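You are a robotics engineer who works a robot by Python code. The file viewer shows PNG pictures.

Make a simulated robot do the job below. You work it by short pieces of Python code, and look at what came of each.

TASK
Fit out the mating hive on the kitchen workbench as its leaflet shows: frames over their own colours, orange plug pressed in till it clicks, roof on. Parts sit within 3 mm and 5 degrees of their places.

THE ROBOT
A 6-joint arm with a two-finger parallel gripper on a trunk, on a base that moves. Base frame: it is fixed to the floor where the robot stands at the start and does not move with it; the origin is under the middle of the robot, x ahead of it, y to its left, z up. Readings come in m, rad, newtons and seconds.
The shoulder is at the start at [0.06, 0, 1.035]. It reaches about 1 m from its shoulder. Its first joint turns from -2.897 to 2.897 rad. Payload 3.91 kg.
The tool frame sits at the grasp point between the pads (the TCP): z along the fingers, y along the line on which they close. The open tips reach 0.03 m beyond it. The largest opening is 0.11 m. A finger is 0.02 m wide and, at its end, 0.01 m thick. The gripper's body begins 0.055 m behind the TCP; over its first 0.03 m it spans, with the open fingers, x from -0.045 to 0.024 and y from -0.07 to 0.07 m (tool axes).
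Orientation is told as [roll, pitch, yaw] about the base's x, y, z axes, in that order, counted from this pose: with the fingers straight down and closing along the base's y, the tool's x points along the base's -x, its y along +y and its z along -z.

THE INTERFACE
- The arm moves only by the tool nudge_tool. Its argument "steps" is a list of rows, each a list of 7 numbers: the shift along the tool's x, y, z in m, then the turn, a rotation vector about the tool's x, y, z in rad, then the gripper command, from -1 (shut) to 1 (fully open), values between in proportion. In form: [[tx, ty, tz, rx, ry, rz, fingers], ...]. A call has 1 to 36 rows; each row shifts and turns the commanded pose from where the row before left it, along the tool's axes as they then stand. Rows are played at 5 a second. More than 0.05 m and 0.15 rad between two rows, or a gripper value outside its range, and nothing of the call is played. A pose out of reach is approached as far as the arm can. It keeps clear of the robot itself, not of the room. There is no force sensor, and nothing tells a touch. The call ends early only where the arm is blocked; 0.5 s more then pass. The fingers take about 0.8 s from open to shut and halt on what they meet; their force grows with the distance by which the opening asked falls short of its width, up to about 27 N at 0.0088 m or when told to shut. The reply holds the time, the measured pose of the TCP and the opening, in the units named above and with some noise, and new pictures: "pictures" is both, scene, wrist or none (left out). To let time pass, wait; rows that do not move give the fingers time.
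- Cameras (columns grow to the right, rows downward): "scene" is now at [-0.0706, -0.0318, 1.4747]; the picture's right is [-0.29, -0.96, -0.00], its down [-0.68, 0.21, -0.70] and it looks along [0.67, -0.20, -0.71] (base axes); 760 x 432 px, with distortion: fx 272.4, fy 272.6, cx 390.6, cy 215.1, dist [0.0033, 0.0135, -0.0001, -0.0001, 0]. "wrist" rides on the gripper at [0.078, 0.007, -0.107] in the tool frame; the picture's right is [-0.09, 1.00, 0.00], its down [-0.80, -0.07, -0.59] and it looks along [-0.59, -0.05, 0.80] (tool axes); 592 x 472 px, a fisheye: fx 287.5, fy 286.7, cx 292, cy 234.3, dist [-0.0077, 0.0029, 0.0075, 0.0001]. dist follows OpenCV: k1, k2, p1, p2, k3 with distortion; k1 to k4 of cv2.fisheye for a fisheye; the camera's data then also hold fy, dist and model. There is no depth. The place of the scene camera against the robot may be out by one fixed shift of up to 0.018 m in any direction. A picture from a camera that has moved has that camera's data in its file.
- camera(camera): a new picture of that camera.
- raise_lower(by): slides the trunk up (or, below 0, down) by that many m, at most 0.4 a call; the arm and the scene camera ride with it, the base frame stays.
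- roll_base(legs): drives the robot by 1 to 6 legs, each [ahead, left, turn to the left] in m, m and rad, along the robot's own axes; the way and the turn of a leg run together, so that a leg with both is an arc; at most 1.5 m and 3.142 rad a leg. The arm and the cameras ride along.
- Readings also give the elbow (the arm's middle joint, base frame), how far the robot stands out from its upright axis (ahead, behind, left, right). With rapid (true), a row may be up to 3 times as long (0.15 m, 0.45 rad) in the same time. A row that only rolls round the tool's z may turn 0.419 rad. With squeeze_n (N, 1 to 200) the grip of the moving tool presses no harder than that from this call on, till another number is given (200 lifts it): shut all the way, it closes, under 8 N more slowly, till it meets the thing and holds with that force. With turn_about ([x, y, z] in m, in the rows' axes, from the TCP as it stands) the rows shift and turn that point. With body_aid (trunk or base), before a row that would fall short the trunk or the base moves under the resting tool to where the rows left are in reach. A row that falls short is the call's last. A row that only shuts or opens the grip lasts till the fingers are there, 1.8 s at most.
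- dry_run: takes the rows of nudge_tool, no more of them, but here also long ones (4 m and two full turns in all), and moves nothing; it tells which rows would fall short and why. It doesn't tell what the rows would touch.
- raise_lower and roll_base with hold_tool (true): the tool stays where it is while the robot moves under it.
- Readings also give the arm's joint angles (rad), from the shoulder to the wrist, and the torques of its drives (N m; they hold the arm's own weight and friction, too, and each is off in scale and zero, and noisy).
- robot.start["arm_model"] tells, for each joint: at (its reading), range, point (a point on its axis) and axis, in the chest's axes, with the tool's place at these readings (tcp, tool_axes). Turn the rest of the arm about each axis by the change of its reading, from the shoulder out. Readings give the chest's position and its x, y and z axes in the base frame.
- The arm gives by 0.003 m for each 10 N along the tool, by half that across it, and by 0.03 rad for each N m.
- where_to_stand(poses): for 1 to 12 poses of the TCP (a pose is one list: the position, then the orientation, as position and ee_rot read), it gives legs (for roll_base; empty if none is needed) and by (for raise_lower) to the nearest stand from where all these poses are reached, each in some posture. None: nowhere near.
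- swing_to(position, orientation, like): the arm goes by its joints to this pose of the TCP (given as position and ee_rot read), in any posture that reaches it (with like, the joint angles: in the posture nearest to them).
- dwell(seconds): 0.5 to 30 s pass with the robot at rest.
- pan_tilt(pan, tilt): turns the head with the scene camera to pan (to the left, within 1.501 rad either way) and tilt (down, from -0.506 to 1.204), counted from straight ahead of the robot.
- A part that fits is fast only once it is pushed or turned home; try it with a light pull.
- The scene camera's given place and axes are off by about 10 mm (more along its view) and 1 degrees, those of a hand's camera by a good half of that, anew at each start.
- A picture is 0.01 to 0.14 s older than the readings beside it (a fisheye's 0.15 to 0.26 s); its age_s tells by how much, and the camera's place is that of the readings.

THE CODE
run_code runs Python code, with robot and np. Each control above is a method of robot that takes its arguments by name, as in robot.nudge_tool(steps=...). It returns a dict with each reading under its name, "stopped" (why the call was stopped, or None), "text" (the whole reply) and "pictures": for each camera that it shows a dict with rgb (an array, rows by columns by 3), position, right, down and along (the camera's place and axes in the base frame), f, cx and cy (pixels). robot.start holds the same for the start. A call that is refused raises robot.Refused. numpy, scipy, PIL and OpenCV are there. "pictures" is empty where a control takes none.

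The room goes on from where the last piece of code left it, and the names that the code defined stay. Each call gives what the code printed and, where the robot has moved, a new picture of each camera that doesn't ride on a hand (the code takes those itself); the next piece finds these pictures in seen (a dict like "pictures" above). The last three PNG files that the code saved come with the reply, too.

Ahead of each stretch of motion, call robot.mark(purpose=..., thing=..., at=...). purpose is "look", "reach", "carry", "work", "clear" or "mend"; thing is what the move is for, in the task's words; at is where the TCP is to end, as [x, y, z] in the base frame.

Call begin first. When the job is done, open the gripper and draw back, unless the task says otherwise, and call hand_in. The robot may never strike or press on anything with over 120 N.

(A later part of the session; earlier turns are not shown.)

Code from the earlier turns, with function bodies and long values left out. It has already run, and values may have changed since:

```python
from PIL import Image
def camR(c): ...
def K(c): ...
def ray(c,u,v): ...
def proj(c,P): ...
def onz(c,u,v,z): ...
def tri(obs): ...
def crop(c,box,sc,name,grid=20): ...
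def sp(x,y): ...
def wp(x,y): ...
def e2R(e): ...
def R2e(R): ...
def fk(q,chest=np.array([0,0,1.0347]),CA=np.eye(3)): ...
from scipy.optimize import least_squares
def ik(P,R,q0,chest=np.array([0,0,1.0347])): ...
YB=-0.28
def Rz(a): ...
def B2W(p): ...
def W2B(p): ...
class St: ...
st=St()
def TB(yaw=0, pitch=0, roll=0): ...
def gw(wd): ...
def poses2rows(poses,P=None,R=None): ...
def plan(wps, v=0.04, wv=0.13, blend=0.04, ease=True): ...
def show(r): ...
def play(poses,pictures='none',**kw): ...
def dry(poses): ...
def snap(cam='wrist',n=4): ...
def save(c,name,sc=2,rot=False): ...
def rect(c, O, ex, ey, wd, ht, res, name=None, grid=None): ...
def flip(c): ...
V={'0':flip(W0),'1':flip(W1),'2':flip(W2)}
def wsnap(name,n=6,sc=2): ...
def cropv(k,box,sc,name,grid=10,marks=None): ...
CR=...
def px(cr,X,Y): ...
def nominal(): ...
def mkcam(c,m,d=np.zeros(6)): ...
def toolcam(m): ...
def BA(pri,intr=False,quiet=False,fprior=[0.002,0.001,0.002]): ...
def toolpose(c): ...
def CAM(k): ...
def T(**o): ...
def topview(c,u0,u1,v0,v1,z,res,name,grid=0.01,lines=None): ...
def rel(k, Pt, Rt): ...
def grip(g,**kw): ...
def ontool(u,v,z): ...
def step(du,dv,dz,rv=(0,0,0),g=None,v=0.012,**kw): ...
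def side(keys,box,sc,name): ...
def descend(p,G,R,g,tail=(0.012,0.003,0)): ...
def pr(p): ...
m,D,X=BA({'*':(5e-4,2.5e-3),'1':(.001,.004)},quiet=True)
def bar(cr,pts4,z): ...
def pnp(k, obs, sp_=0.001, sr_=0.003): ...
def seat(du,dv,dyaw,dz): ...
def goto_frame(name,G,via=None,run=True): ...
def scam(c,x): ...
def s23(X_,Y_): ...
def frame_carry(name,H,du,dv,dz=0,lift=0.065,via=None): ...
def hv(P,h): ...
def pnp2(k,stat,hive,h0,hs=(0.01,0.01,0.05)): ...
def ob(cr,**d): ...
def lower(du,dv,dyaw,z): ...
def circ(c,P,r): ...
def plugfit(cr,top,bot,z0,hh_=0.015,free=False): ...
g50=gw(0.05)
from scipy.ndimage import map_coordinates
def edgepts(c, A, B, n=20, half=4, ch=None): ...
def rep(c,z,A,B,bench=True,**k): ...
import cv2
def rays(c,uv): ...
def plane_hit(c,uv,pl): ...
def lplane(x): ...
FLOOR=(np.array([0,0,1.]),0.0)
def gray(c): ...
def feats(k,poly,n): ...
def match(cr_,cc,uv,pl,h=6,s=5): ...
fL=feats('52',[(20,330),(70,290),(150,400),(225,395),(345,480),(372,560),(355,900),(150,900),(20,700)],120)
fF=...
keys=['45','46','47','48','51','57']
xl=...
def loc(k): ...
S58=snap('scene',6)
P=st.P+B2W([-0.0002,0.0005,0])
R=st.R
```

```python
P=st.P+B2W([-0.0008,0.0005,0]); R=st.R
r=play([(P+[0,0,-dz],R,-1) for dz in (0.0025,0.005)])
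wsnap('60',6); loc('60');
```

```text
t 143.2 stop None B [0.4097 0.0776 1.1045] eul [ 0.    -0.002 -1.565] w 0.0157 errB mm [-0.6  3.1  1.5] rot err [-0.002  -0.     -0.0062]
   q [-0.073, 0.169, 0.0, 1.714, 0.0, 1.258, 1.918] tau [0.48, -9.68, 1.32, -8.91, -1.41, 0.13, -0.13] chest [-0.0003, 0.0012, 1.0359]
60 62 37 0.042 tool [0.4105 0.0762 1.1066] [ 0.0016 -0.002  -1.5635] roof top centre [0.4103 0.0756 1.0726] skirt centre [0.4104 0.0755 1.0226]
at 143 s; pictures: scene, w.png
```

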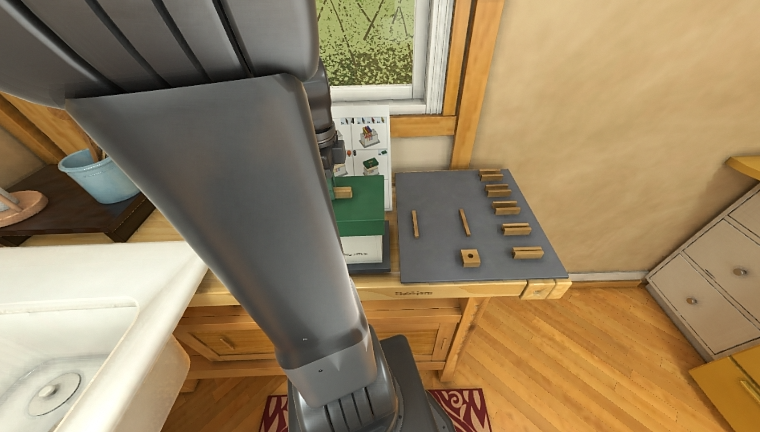

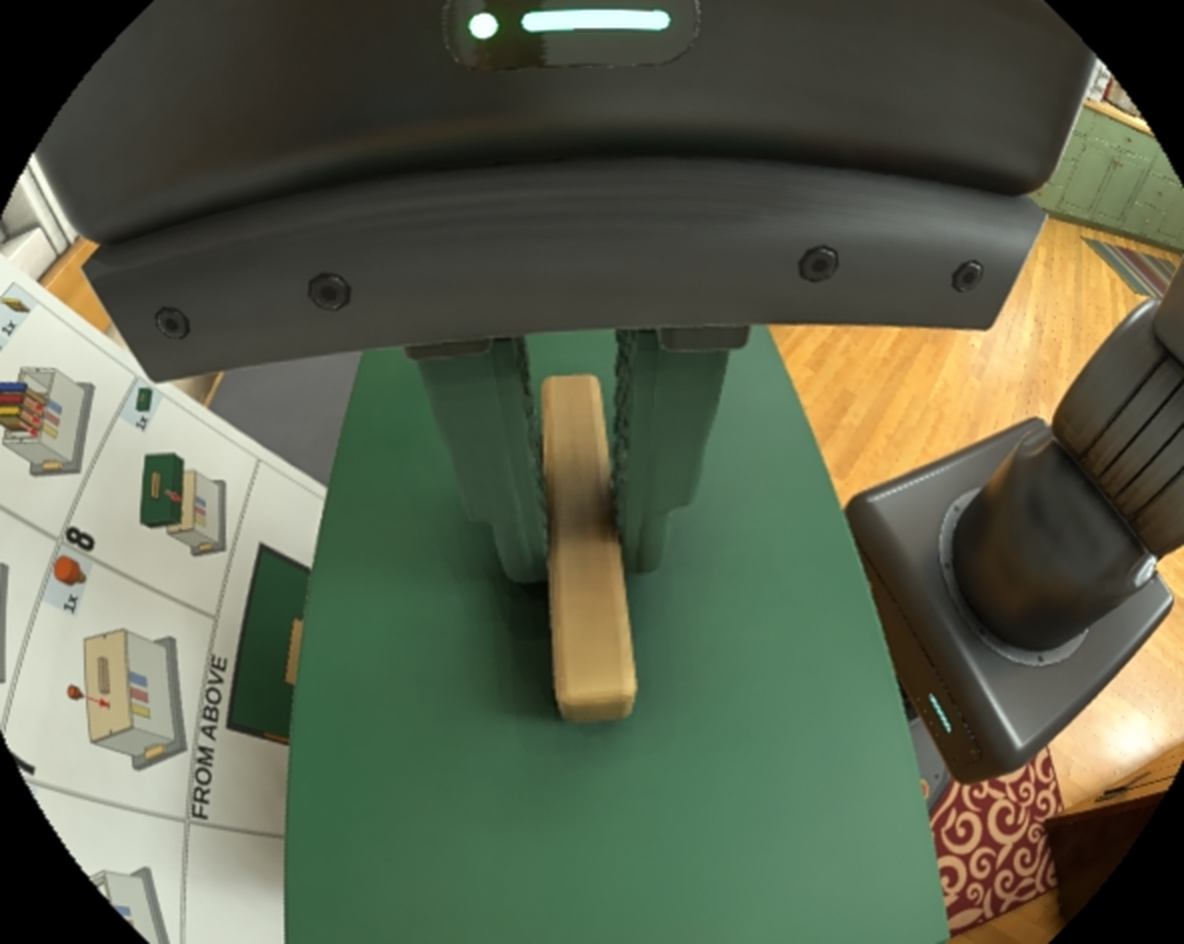

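```python
P=st.P+B2W([0,0.0005,0]); R=st.R
r=play([(P+[0,0,-dz],R,-1) for dz in (0.002,0.004)])
wsnap('61',6); loc('61');
```

```text
t 143.7 stop None B [0.4096 0.0775 1.1045] eul [ 0.002 -0.002 -1.565] w 0.0157 errB mm [-0.7  2.5  5.5] rot err [-0.002  -0.002  -0.0062]
   q [-0.073, 0.169, 0.0, 1.714, -0.002, 1.257, 1.918] tau [0.27, -6.75, 1.27, -5.2, -0.37, 0.12, -0.11] chest [-0.0008, 0.0011, 1.0361]
61 64 36 0.044 tool [0.41   0.0765 1.1044] [ 0.0011 -0.0015 -1.5648] roof top centre [0.4098 0.0759 1.0704] skirt centre [0.4099 0.0758 1.0204]
at 144 s; pictures: scene, w.png
```

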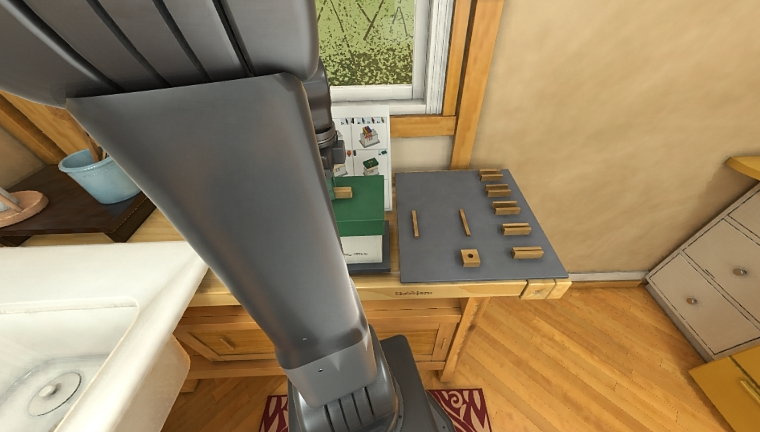

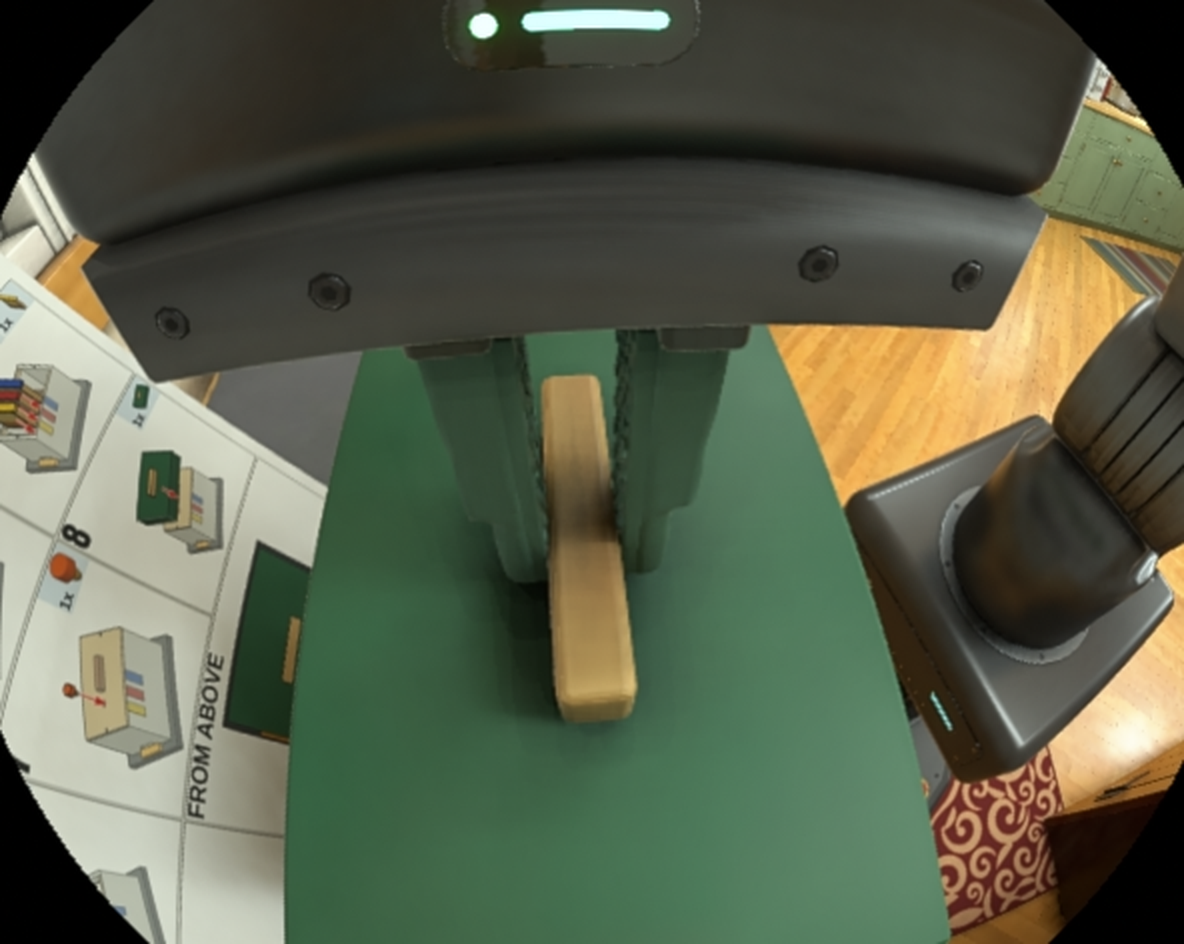

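```python
n_,d_=lplane(xl)
def lrect(k,v0,v1,z0,z1,res):
    c=CAM(k) if isinstance(k,str) else k
    vs=np.arange(v1,v0,-res); zs=np.arange(z1,z0,-res*0.867); VV,ZZ=np.meshgrid(vs,zs); UU=xl[0]+xl[1]*(ZZ-1.0)
    Pb=np.c_[UU.ravel(),VV.ravel(),ZZ.ravel()]; Pw=Pb@Rz(YB).T; q=proj(c,Pw).reshape(*VV.shape,2).astype(np.float32)
    return cv2.remap(c['rgb'],q[...,0],q[...,1],cv2.INTER_CUBIC)
Pf=B2W([0.565,0.24,0.925]); sc=[]
for k in V:
    try: c=CAM(k)
    except Exception: continue
    q=proj(c,Pf)[0]; d=np.linalg.norm(c['position']-Pf)
    if 30<q[0]<560 and 190<q[1]<450: sc.append((round(d,3),k,np.round(q)))
print(sorted(sc,key=lambda x:x[0])[:14])
ks=[s[1] for s in sorted(sc,key=lambda x:x[0])[:9]]
ims=[lrect(k,0.17,0.33,0.89,0.985,0.0004) for k in ks]
while len(ims)%3: ims.append(ims[0]*0)
Image.fromarray(np.vstack([np.hstack(ims[i:i+3]) for i in range(0,len(ims),3)])).save('c1.png')
S61=snap('scene',8); cropv(S61,(320,150,410,285),7,'c2.png');
```

```text
[(np.float64(0.333), '32', array([196., 200.])), (np.float64(0.339), '12', array([246., 203.])), (np.float64(0.34), '11', array([248., 201.])), (np.float64(0.344), '26', array([171., 202.])), (np.float64(0.345), '31', array([198., 206.])), (np.float64(0.347), '30', array([198., 209.])), (np.float64(0.354), '21', array([168., 198.])), (np.float64(0.354), '22', array([169., 198.])), (np.float64(0.356), '18', array([144., 197.])), (np.float64(0.356), '25', array([174., 213.])), (np.float64(0.357), '17', array([145., 196.])), (np.float64(0.364), '20', array([170., 208.])), (np.float64(0.365), '33', array([207., 224.])), (np.float64(0.376), '27', array([181., 227.]))]
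c2.png px = 320 + X/7 - .5, 150 + Y/7 - .5
at 144 s; pictures: c1.png, c2.png
```

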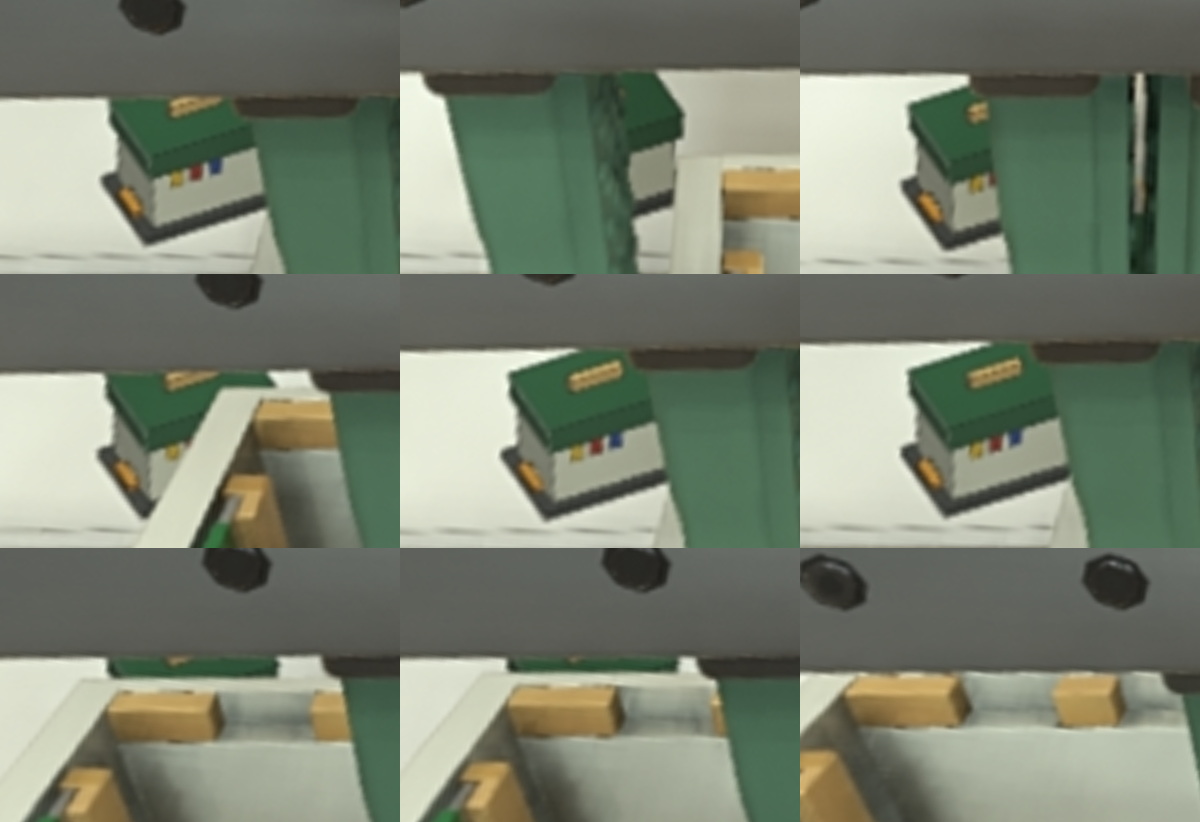

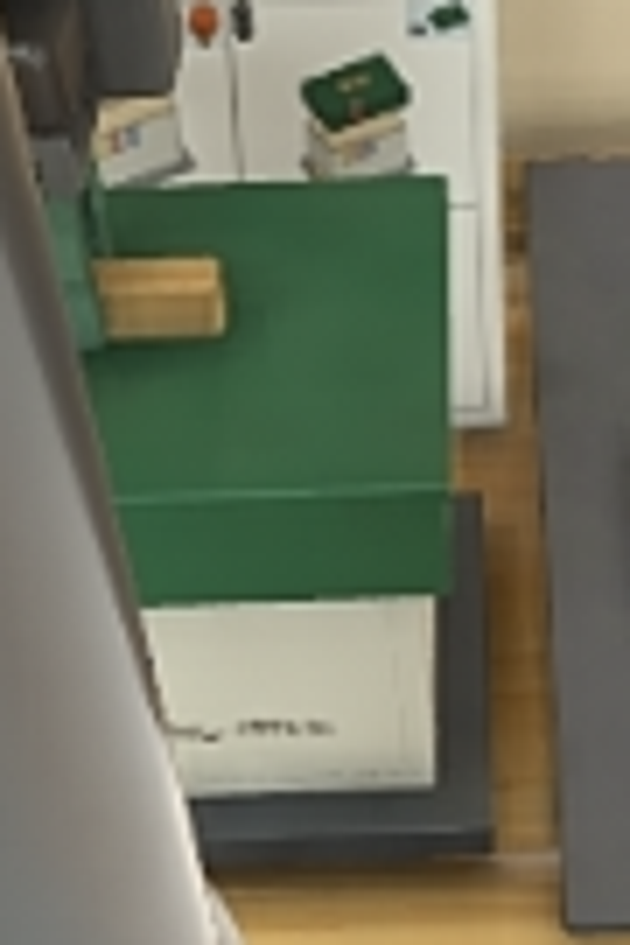

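```python
P0=st.P.copy(); R=st.R
robot.mark(purpose='clear',thing='roof',at=(P0+[0,0,0.13]).tolist())
play([(P0+[0,0,0.002],R,-1),(P0+[0,0,0.002],R,g50)]+[(P0+[0,0,dz],R,g) for dz,g in ((0.01,g50),(0.032,g50),(0.062,0.2),(0.095,0.6),(0.12,0.9),(0.13,1.0))])
wsnap('62',8); loc('62')
c=CAM('62'); topview(c,0.32,0.50,-0.06,0.22,1.0704,0.00025,'c1.png')
S62=snap('scene',8); cropv(S62,(320,150,410,285),7,'c2.png');
```

```text
t 146.1 stop None B [0.4096 0.0766 1.2318] eul [ 0.005  0.001 -1.558] w 0.1103 errB mm [-0.7  1.6  2.8] rot err [ 0.0011 -0.005   0.0008]
   q [-0.073, 0.087, 0.0, 1.433, 0.0, 1.618, 1.915] tau [1.2, -7.63, 1.29, -9.66, -1.02, 0.05, -0.14] chest [-0.0005, 0.0012, 1.0359]
62 106 47 0.04 tool [0.4099 0.0769 1.2289] [ 0.0051  0.0004 -1.5608] roof top centre [0.4099 0.0764 1.1949] skirt centre [0.4101 0.0765 1.1449]
c1.png v = 0.2200 - X*0.00025 ; u = 0.5000 - Y*0.00025
c2.png px = 320 + X/7 - .5, 150 + Y/7 - .5
at 146 s; pictures: scene, w.png, c1.png, c2.png
```

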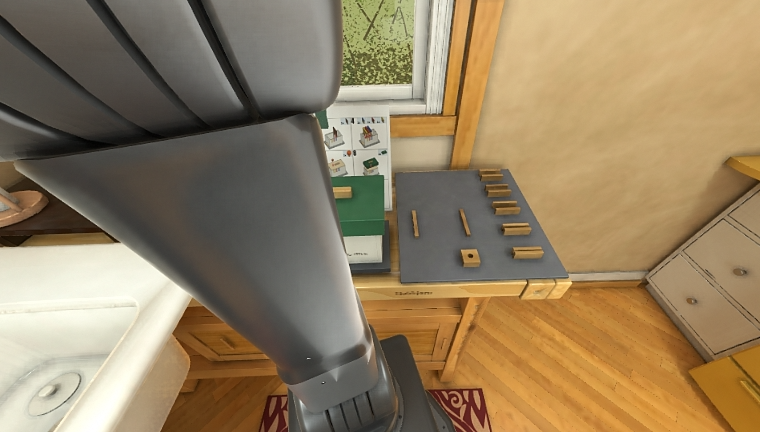

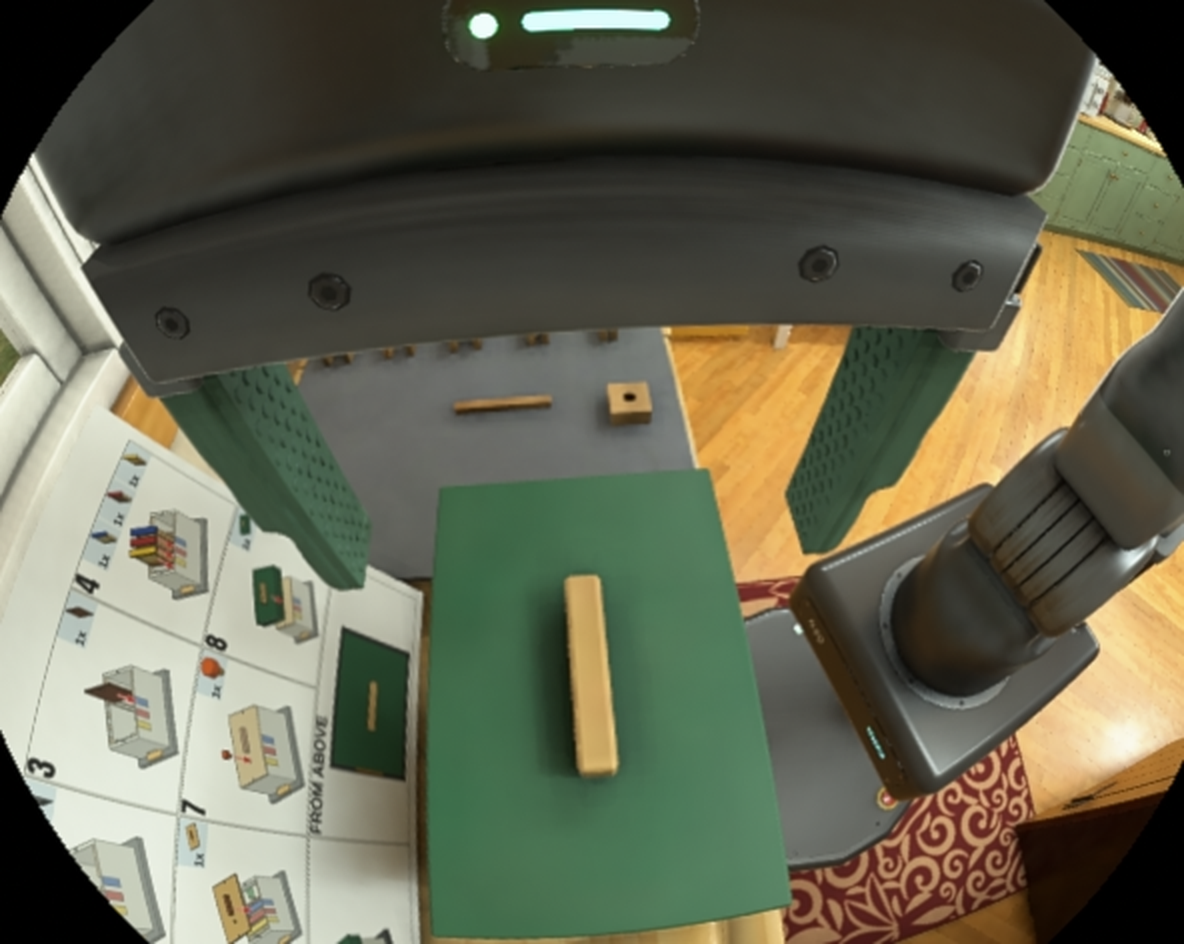

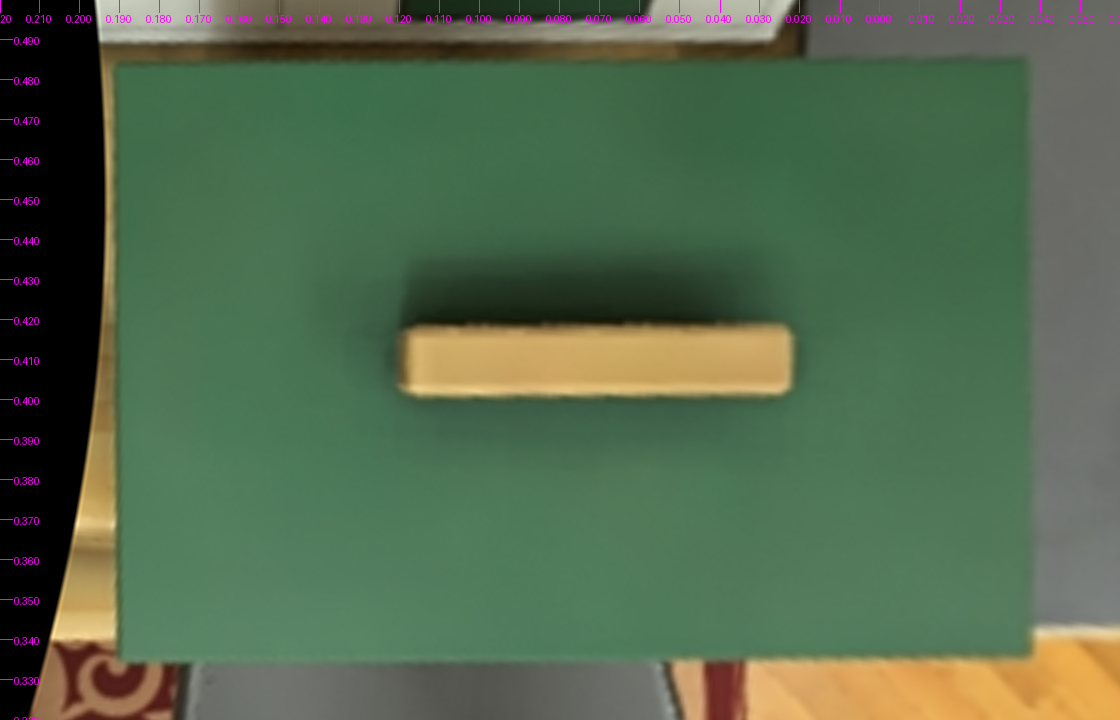

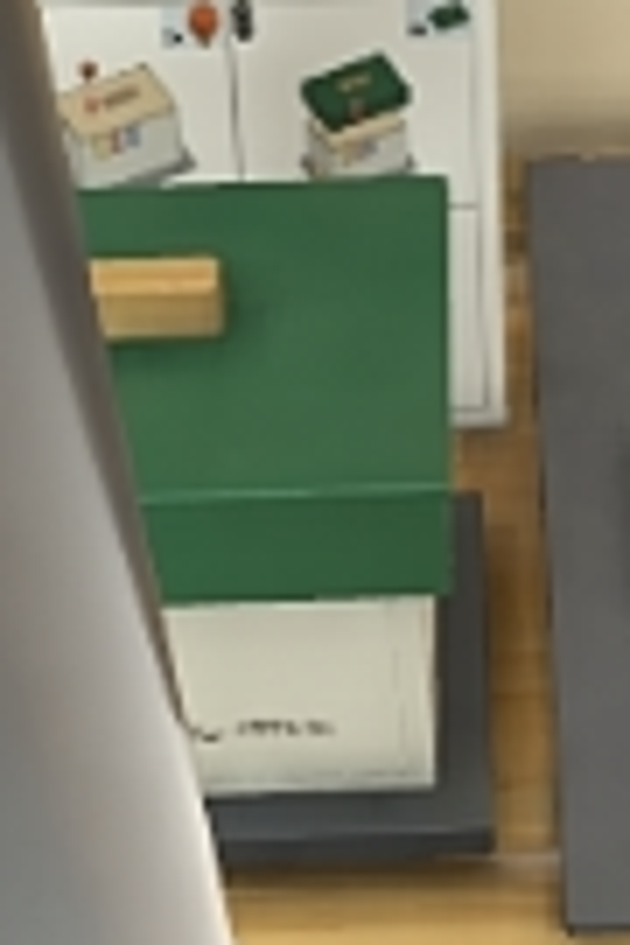

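Request:
hand_in()

```text
Handed in.
```

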